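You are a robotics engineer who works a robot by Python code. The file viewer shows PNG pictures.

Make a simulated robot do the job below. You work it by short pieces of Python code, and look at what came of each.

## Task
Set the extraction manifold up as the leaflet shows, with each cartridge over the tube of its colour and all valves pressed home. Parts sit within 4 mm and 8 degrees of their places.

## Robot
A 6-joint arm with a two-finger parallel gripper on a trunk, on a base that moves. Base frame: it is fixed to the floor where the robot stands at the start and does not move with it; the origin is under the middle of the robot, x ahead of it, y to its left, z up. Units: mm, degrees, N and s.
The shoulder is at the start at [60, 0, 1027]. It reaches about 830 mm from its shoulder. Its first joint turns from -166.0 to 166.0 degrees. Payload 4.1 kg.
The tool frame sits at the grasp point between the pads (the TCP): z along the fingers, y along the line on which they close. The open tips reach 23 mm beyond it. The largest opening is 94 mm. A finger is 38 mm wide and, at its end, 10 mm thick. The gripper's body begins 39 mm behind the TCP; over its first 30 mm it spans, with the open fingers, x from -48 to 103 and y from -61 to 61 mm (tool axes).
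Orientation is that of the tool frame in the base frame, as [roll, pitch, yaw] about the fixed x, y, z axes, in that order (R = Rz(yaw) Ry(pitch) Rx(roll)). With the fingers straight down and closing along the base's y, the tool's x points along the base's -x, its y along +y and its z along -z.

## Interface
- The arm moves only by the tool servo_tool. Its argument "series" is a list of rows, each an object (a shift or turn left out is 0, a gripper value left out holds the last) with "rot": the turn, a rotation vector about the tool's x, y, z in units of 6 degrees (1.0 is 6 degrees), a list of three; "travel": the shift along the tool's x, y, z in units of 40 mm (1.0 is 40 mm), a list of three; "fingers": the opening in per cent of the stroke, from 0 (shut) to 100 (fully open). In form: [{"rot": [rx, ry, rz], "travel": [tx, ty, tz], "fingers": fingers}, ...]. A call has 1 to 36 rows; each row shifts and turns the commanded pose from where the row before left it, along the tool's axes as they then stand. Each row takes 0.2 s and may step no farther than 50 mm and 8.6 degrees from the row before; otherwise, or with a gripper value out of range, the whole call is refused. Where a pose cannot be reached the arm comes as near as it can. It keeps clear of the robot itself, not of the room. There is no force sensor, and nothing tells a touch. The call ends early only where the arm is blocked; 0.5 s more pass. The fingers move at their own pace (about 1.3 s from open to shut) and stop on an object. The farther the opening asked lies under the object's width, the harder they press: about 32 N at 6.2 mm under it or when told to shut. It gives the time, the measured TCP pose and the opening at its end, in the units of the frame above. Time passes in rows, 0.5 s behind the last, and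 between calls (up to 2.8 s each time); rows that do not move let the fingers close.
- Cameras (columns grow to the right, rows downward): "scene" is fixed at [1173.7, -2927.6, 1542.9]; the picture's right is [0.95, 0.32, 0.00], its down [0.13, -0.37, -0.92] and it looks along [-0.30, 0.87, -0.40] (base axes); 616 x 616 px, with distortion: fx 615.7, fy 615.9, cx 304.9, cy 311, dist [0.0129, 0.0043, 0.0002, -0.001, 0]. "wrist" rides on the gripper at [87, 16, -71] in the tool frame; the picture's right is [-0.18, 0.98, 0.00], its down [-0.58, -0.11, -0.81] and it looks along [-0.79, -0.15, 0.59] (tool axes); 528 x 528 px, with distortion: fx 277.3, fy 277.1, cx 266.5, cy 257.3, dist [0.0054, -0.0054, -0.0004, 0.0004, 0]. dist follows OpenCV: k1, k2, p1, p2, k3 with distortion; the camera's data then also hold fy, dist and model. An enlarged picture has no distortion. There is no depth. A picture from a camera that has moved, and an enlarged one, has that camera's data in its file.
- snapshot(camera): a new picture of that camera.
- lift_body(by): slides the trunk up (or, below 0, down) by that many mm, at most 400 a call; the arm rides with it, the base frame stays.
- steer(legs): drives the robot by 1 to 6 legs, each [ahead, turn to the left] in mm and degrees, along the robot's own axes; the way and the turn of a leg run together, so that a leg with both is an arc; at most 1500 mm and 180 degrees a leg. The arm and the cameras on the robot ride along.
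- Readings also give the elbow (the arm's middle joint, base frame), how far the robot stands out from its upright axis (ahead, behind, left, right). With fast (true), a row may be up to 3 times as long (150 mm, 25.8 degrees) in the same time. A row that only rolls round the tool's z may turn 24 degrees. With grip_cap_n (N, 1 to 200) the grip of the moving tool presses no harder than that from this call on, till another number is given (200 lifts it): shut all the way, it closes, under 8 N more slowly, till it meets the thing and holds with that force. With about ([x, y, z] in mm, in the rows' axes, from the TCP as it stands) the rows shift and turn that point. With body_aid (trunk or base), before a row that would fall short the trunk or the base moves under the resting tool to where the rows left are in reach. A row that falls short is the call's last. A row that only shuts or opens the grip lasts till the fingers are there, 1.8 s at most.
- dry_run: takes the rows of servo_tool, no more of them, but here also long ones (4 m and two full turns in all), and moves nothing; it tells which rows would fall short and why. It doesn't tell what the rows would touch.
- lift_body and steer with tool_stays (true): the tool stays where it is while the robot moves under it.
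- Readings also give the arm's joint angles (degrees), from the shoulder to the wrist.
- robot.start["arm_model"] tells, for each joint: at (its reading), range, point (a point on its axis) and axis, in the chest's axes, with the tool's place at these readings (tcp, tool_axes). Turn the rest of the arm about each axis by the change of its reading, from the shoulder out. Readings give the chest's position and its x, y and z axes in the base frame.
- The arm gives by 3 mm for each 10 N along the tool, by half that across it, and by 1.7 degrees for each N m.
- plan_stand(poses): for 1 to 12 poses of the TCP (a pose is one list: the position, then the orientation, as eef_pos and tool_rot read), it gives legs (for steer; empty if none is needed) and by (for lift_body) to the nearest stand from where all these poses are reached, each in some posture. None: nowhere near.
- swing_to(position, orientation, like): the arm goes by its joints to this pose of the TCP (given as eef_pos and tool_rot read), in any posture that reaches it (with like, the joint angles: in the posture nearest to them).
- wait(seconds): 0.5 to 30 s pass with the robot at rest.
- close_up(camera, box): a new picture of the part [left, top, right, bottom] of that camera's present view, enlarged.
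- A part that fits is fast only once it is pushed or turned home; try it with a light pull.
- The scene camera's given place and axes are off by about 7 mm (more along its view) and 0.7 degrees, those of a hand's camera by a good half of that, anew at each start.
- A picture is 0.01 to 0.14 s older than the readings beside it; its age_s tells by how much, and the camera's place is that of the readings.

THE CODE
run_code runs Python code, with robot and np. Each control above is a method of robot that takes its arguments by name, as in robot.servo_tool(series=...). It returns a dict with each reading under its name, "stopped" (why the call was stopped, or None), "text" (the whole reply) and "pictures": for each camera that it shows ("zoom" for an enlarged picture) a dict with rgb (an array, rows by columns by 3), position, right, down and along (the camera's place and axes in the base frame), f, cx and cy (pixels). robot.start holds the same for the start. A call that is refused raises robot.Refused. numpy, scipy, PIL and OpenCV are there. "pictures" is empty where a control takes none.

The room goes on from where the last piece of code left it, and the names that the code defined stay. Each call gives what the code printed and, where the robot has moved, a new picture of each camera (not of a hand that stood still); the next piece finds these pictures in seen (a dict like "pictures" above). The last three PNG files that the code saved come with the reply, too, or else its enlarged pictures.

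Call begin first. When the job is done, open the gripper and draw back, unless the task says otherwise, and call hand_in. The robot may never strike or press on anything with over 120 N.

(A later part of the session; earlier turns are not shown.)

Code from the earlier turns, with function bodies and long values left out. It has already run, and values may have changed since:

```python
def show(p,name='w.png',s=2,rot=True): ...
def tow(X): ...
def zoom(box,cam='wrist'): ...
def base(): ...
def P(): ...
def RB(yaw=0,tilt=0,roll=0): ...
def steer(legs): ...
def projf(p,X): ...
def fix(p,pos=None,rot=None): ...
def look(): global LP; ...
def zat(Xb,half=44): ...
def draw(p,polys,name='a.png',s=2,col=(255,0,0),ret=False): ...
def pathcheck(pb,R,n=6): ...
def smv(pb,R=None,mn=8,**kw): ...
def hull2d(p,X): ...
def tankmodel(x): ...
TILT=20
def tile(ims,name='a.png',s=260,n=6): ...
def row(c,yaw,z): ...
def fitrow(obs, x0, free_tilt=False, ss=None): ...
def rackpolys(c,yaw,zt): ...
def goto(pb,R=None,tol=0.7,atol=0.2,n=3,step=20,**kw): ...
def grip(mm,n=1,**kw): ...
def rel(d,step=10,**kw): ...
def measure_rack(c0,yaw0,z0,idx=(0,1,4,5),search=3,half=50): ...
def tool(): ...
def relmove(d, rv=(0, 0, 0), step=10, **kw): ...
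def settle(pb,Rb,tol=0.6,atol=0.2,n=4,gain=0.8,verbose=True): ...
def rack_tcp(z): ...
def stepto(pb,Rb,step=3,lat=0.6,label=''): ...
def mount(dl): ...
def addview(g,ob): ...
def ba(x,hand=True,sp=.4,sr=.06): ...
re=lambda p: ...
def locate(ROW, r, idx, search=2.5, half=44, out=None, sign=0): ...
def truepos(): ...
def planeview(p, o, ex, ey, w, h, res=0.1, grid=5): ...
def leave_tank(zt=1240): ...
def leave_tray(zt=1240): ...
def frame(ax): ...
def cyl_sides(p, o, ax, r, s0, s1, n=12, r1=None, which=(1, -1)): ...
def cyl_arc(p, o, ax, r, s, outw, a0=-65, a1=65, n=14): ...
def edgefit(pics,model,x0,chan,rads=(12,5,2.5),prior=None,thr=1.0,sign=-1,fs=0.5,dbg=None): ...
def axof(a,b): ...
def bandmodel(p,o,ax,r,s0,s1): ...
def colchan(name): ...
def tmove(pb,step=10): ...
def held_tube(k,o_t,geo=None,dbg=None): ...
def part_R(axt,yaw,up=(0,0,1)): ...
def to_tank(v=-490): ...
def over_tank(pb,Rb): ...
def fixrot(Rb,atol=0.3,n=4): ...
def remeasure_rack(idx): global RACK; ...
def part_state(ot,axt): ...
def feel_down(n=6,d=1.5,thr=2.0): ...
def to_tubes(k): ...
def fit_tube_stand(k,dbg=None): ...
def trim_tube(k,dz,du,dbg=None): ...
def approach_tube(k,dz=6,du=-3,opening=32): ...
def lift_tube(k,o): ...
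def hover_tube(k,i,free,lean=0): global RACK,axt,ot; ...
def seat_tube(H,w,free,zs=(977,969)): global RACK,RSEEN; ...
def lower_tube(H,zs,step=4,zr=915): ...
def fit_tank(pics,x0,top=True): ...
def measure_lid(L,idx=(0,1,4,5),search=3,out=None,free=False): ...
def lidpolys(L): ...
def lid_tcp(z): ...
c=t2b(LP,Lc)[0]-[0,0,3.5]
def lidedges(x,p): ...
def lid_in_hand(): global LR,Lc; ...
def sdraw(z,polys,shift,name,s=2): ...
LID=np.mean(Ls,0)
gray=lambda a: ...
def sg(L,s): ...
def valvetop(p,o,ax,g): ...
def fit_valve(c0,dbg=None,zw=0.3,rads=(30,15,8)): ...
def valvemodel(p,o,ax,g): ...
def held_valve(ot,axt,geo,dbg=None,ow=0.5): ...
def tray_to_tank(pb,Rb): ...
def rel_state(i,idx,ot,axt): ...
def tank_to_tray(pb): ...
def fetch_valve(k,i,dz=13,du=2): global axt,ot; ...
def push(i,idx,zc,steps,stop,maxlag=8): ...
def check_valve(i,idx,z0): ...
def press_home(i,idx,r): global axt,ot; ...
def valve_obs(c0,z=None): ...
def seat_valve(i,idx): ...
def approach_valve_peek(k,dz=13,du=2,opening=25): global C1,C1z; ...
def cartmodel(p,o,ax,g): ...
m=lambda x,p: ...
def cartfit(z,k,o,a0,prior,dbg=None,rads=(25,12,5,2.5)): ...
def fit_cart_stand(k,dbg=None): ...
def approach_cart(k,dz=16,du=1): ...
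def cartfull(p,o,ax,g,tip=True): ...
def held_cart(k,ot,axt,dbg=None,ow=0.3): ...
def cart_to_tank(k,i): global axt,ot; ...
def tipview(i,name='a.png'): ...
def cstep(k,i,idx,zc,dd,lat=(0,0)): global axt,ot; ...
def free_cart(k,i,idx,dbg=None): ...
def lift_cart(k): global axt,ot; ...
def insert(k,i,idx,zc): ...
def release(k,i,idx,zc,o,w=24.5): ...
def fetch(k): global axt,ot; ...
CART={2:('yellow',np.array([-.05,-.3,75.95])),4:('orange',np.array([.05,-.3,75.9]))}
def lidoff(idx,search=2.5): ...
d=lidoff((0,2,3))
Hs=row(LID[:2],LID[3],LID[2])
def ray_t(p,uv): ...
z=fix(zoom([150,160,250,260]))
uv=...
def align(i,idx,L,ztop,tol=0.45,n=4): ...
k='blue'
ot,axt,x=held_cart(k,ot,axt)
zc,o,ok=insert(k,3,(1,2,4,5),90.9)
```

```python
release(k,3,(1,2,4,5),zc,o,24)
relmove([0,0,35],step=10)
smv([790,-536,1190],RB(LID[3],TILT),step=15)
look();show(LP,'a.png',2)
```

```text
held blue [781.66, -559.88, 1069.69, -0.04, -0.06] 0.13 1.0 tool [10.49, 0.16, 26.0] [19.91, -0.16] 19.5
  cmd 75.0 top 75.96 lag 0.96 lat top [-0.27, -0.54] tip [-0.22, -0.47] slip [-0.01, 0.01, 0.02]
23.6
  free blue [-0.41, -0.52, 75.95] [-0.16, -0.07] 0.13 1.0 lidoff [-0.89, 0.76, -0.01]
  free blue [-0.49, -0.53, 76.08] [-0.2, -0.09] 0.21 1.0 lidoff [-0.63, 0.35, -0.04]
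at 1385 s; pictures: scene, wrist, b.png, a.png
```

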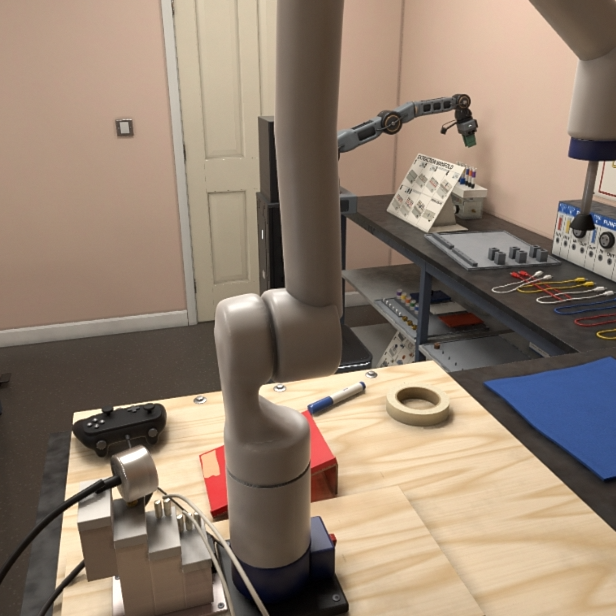

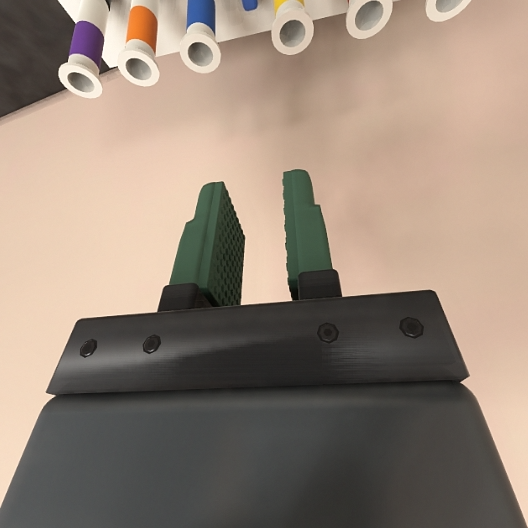

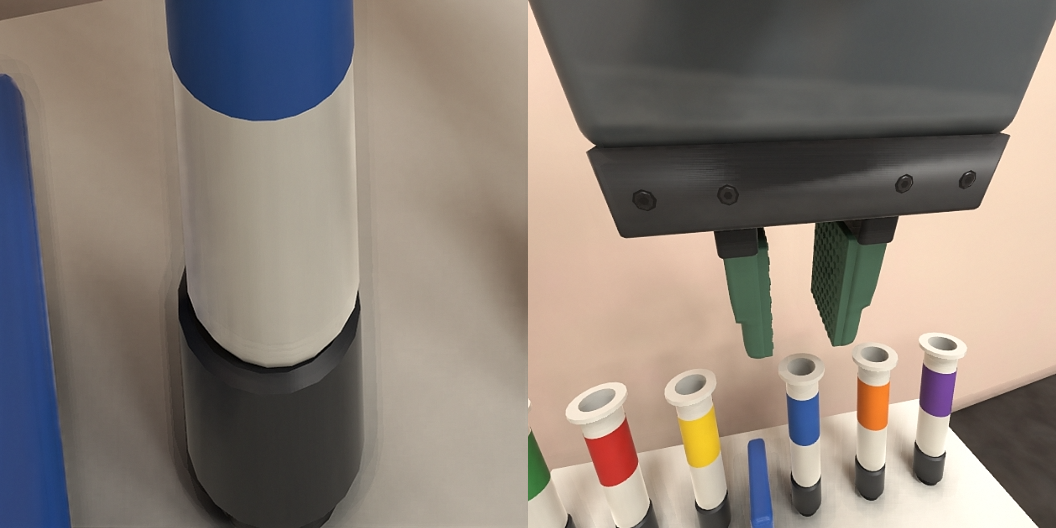

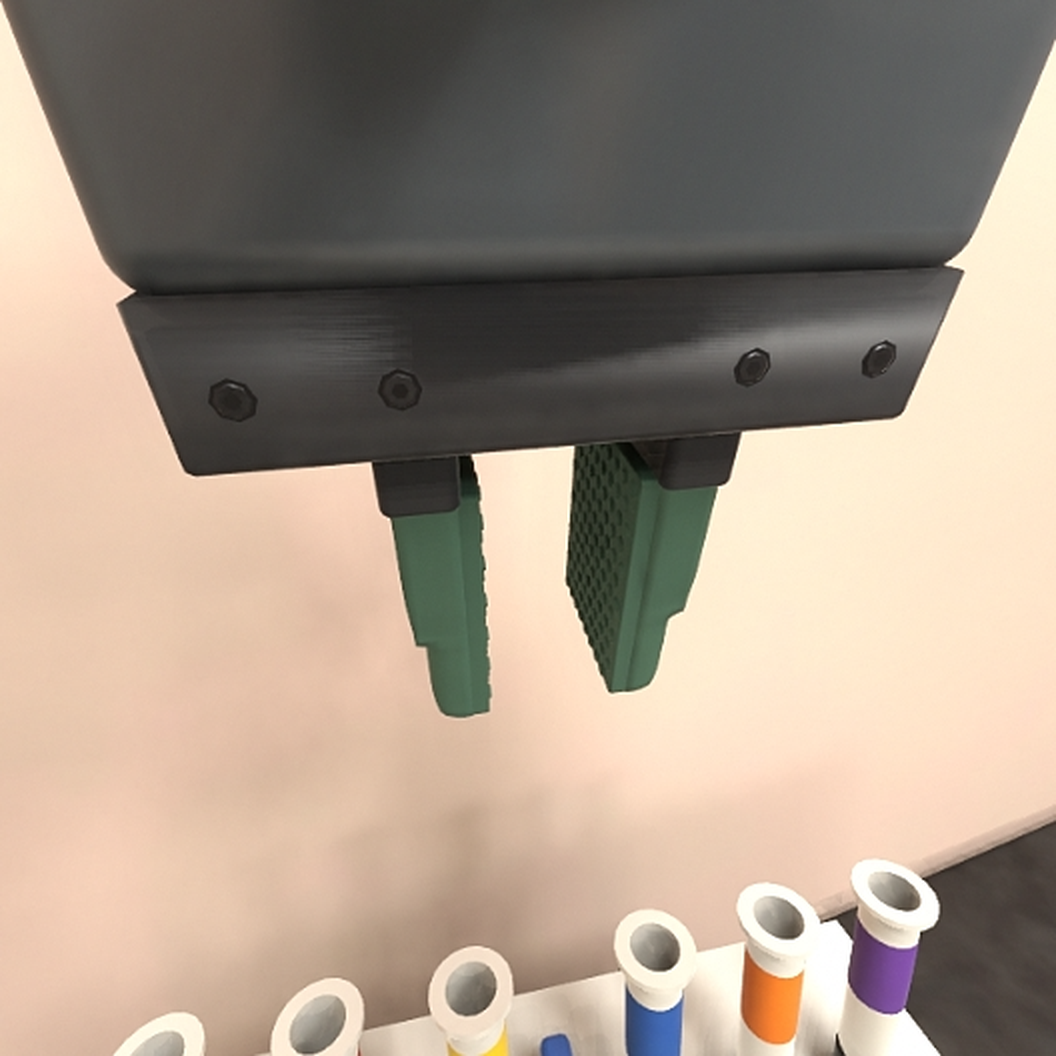

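```python
smv([725,-545,1205],RB(LID[3],0),step=15,astep=4)
look()
CART[0]=('green',np.array([-.5,.5,75.8]));CART[3]=('blue',np.array([-.3,-.5,75.95]))
d=lidoff(range(6));print('lidoff',d)
Hs=row(LID[:2],LID[3],LID[2])
for i in range(6):
    kk=CART[i][0];h=Hs[i]+[0,0,76]-d;z=zat(h-[0,0,11],44)
    x,e,fr=cartfit(z,kk,h,np.zeros(2),lambda x:np.r_[(x[:3]-h)*.1,x[3:5]*.02])
    print(i,kk,np.round(x[:3]+d-Hs[i],2).tolist(),np.round(x[3:5],2).tolist(),round(e,2),round(fr,2))
uv=projf(LP,tow(np.array([*LID[:2],LID[2]+10])))[0];print(uv)
hh=150;c=np.clip(uv,hh,527-hh);z=fix(zoom([c[0]-hh,c[1]-hh,c[0]+hh,c[1]+hh]))
show(z,'a.png',2)
L=np.array(LID,float);L[:3]-=d
draw(z,lidpolys(L)[:3],'b.png')
zs=zoom([430,150,510,230],'scene');show(zs,'c.png',1,rot=False)
```

```text
Traceback (most recent call last):
  File "code117", line 1, in <module>
    smv([725,-545,1205],RB(LID[3],0),step=15,astep=4)
    ~~~^^^^^^^^^^^^^^^^^^^^^^^^^^^^^^^^^^^^^^^^^^^^^^
  File "code31", line 11, in smv
    if e>1 or c.min()<mn: raise RuntimeError(f'unsafe path {e} {c}')
                          ^^^^^^^^^^^^^^^^^^^^^^^^^^^^^^^^^^^^^^^^^^
RuntimeError: unsafe path 1.5 [179. 137. 102.]
at 1385 s; pictures: none, as the robot has not moved
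```

```python
best=None
for pb,t in [([725,-545,1195],3),([715,-545,1200],3),([710,-545,1200],5),([700,-545,1200],5),([720,-545,1195],8)]:
    e,c=pathcheck(pb,RB(LID[3],t));print(pb,t,e,c)
    if e<=1 and c.min()>30 and best is None: best=(pb,t)
smv(best[0],RB(LID[3],best[1]),step=15,astep=4)
look()
CART[0]=('green',np.array([-.5,.5,75.8]));CART[3]=('blue',np.array([-.3,-.5,75.95]))
d=lidoff(range(6));print('lidoff',d)
Hs=row(LID[:2],LID[3],LID[2])
for i in range(6):
    kk=CART[i][0];h=Hs[i]+[0,0,76]-d;z=zat(h-[0,0,11],44)
    x,e,fr=cartfit(z,kk,h,np.zeros(2),lambda x:np.r_[(x[:3]-h)*.1,x[3:5]*.02])
    print(i,kk,np.round(x[:3]+d-Hs[i],2).tolist(),np.round(x[3:5],2).tolist(),round(e,2),round(fr,2))
uv=projf(LP,tow(np.array([*LID[:2],LID[2]+10])))[0];print(uv)
hh=160;c=np.clip(uv,hh,527-hh);z=fix(zoom([c[0]-hh,c[1]-hh,c[0]+hh,c[1]+hh]))
show(z,'a.png',2)
L=np.array(LID,float);L[:3]-=d
draw(z,lidpolys(L)[:3],'b.png')
zs=zoom([430,150,510,230],'scene');show(zs,'c.png',1,rot=False)
```

```text
[725, -545, 1195] 3 0.0 [182. 127. 100.]
[715, -545, 1200] 3 0.0 [185. 125. 100.]
[710, -545, 1200] 5 0.0 [187. 121.  99.]
[700, -545, 1200] 5 0.0 [189. 116.  98.]
[720, -545, 1195] 8 0.0 [187. 120.  97.]
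lidoff [ 0.2  0.4 -0.4]
0 green [0.3, 1.0, 74.91] [-0.07, 0.09] 0.13 1.0
1 red [0.62, 0.39, 74.86] [0.13, -0.07] 0.07 1.0
2 yellow [0.17, -0.39, 75.65] [0.04, -0.07] 0.01 1.0
3 blue [0.02, -0.62, 75.55] [-0.02, -0.19] 0.18 1.0
4 orange [0.45, -0.45, 75.41] [0.06, -0.03] 0.03 0.98
5 purple [0.44, -0.21, 75.34] [-0.0, -0.0] 0.02 1.0
[291.7 114.7]
at 1387 s; pictures: scene, wrist, a.png, b.png, c.png
```

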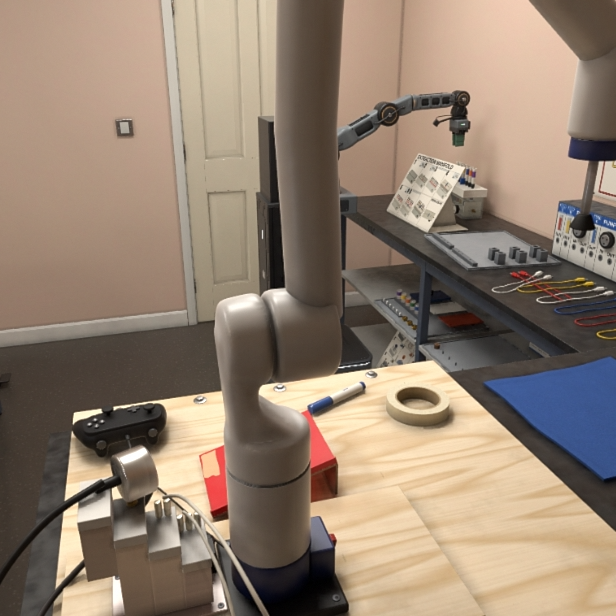

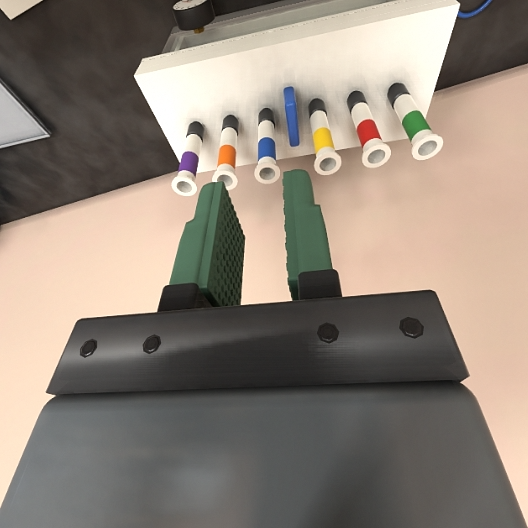

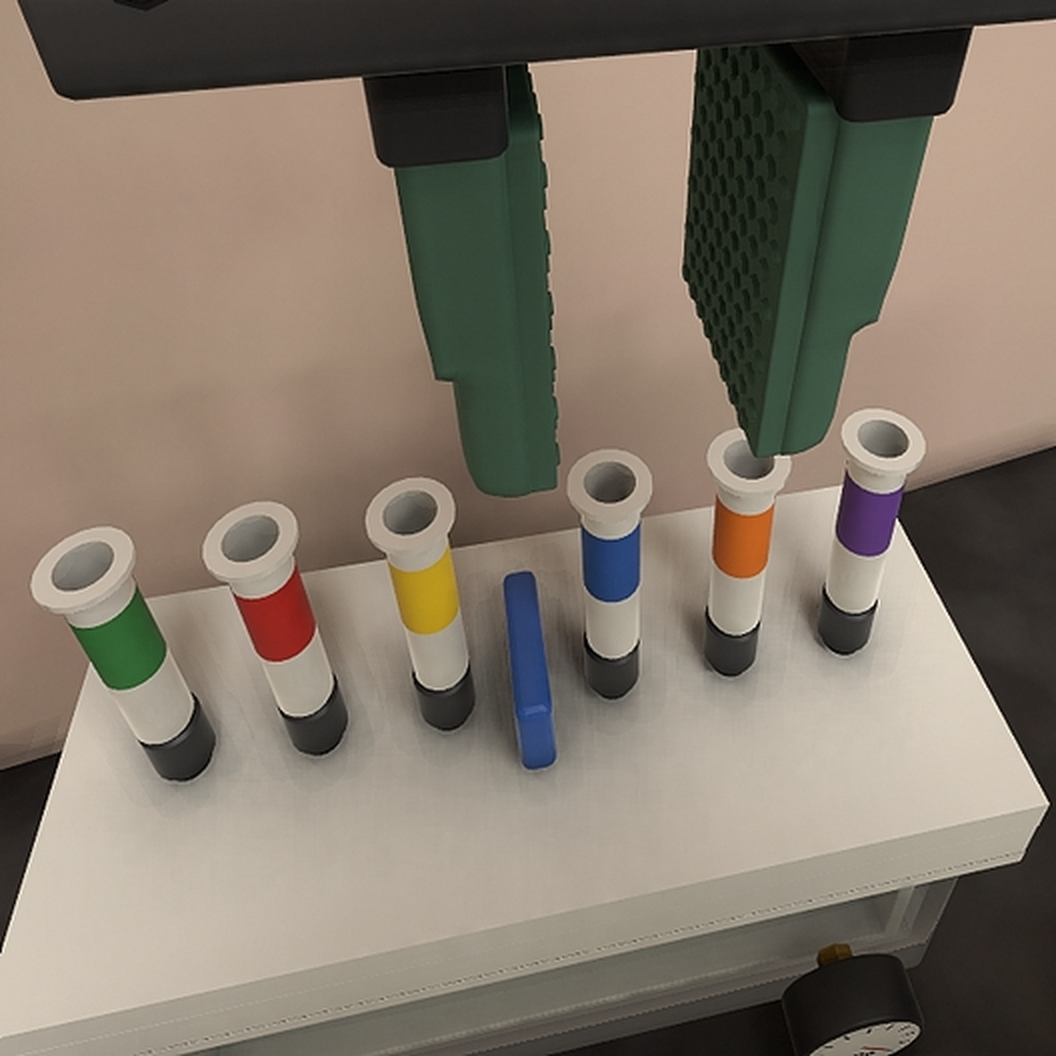

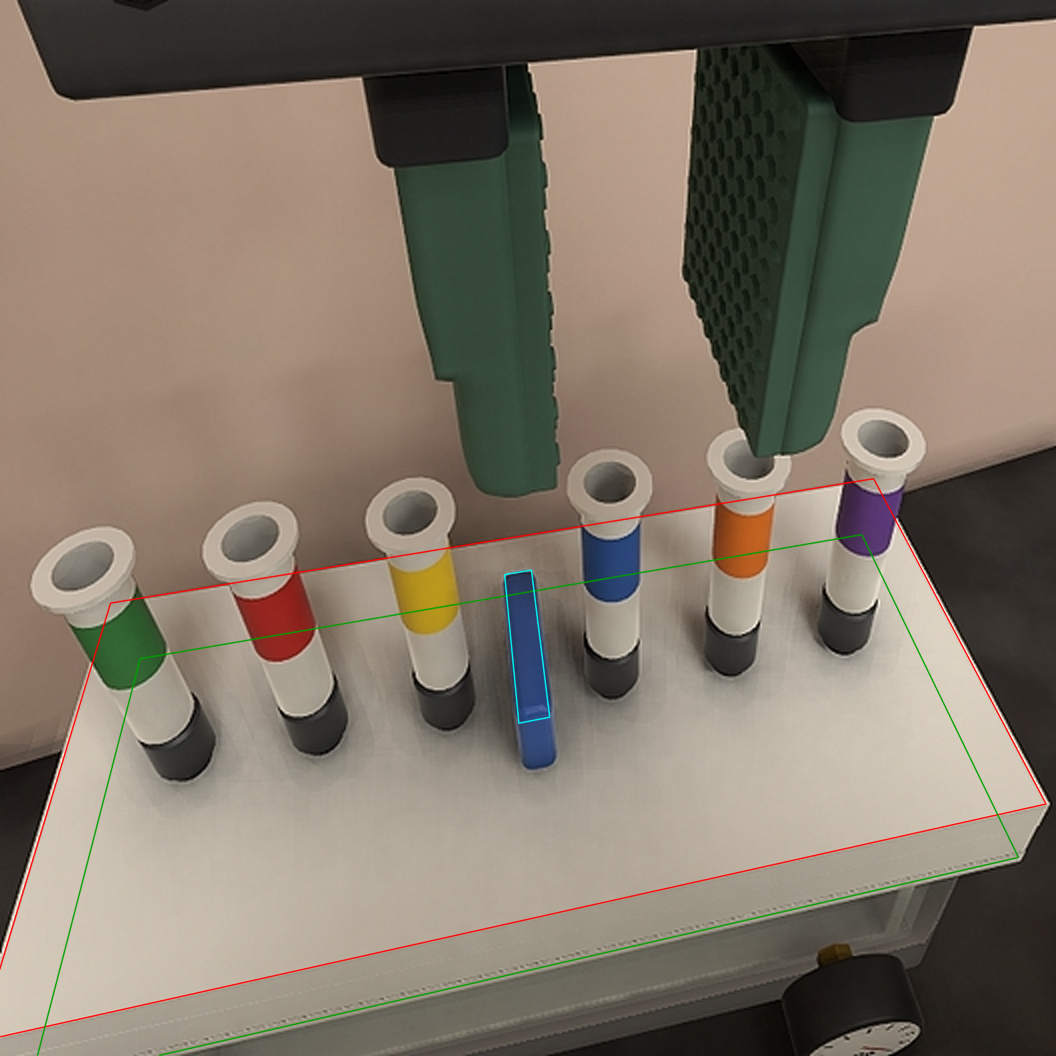

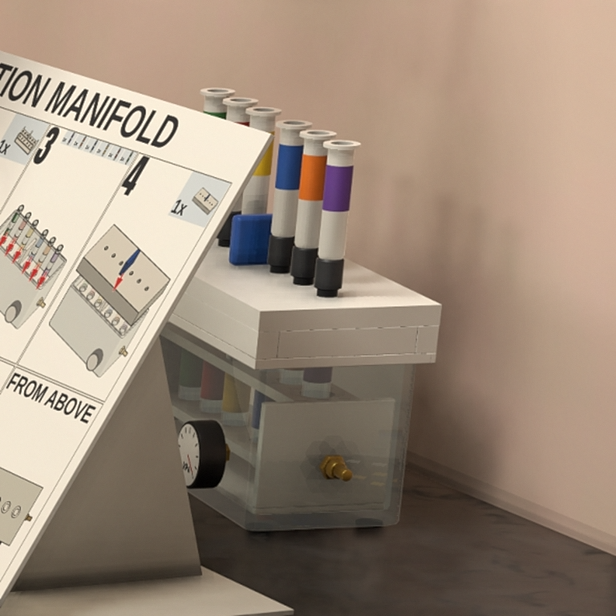

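```python
zs=zoom([455,172,480,197],'scene');show(zs,'a.png',1,rot=False)
zs=zoom([448,185,490,227],'scene');show(zs,'b.png',1,rot=False)
zs=zoom([383,148,473,238],'scene');show(zs,'c.png',2,rot=False)
```

```text
at 1387 s; pictures: a.png, b.png, c.png
```

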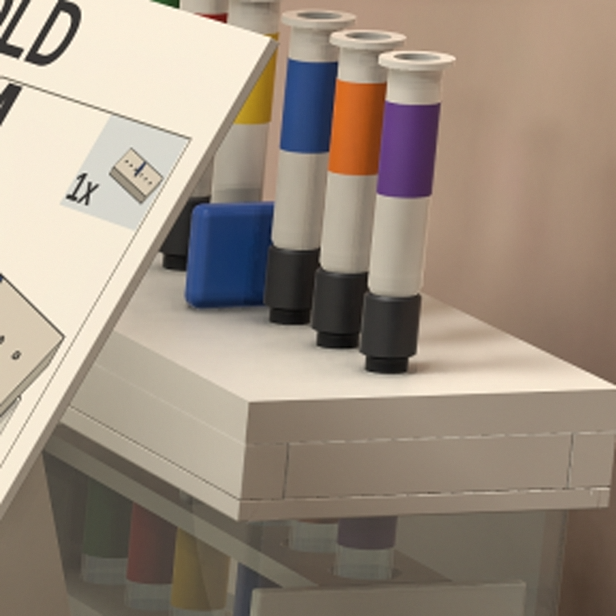

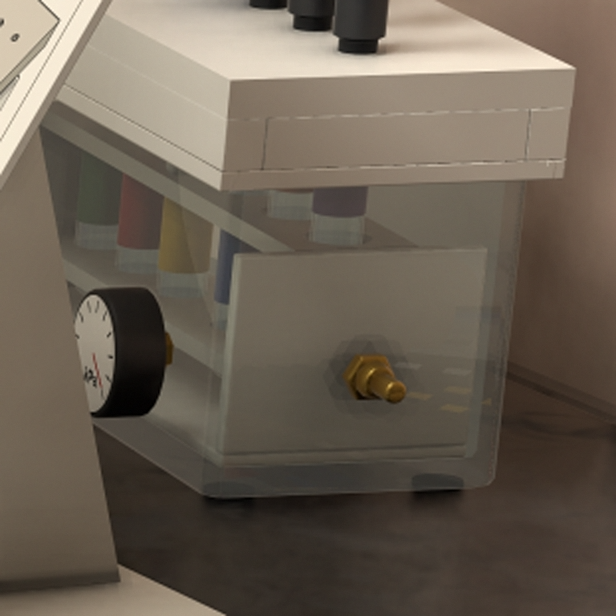

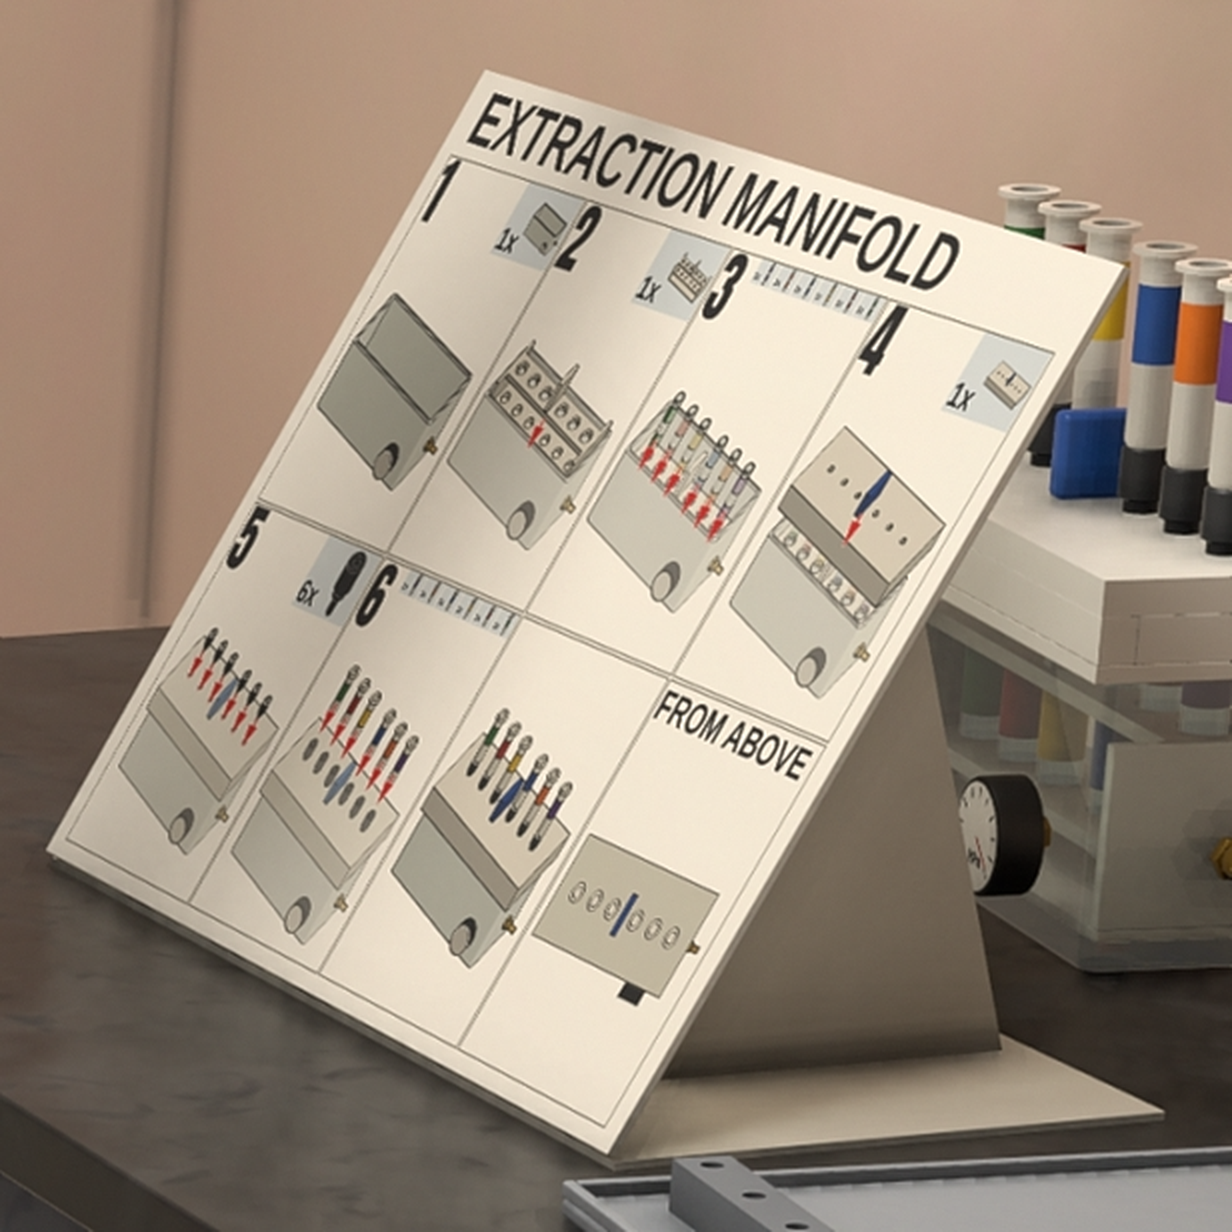

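```python
smv([700,-530,1240],RB(LID[3],TILT),step=20,astep=4)
u,v,h=base();smv([u+390,v,1240],RB(0,TILT),step=30)
print(grip(94,2,grip_cap_n=200))
steer([[-120,0]]);print(base(),P())
robot.wait(seconds=3)
zs=zoom([430,150,510,230],'scene');show(zs,'a.png',1,rot=False)
zs=zoom([370,120,616,366],'scene');show(zs,'b.png',2,rot=False)
```

```text
93.8
(np.float64(-66.53542331886091), np.float64(-505.8922093131896), np.float64(-0.4125361109520469)) [ 323.4 -505.6 1237.5]
at 1396 s; pictures: scene, wrist, a.png, b.png
```

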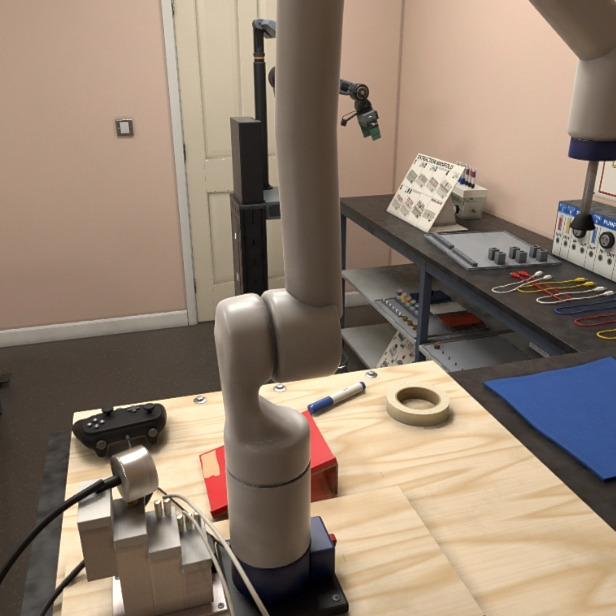

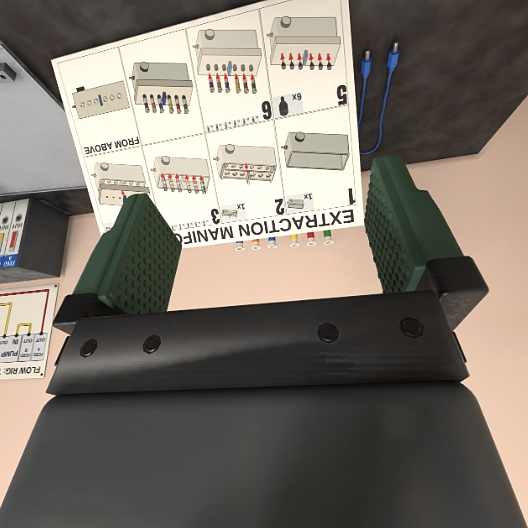

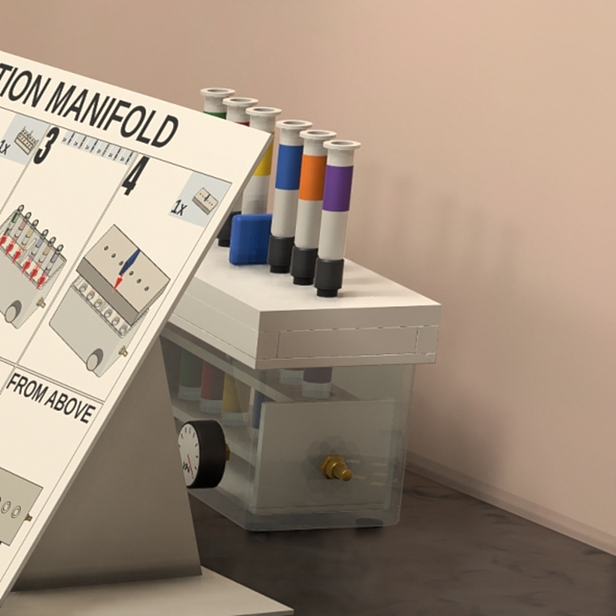

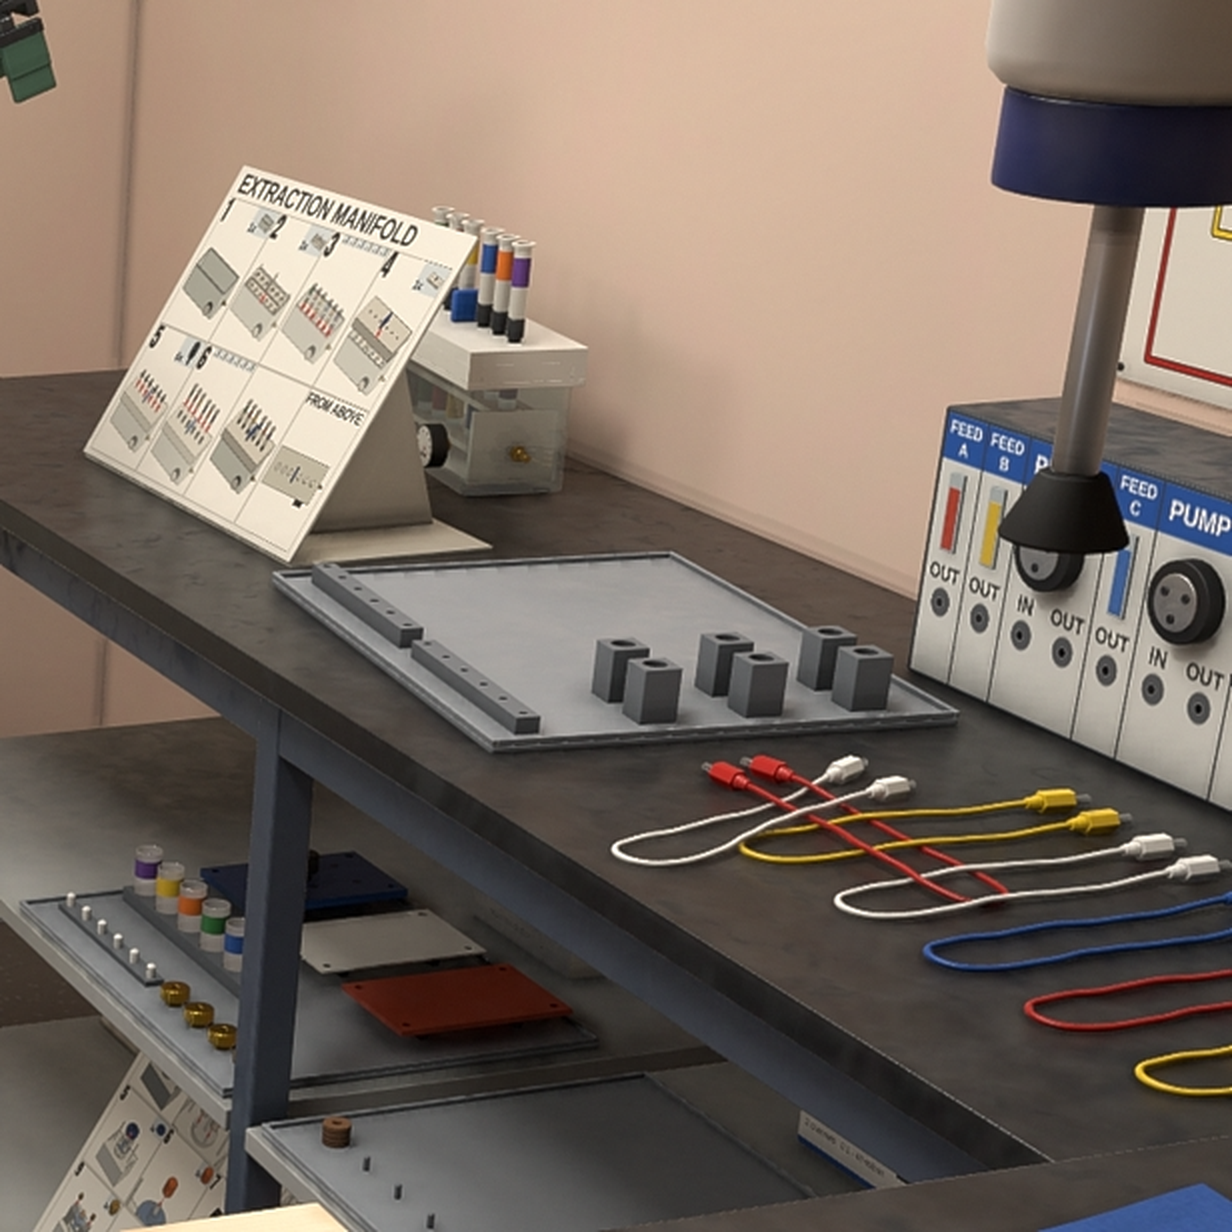

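Request:
hand_in()

```text
Handed in.
```

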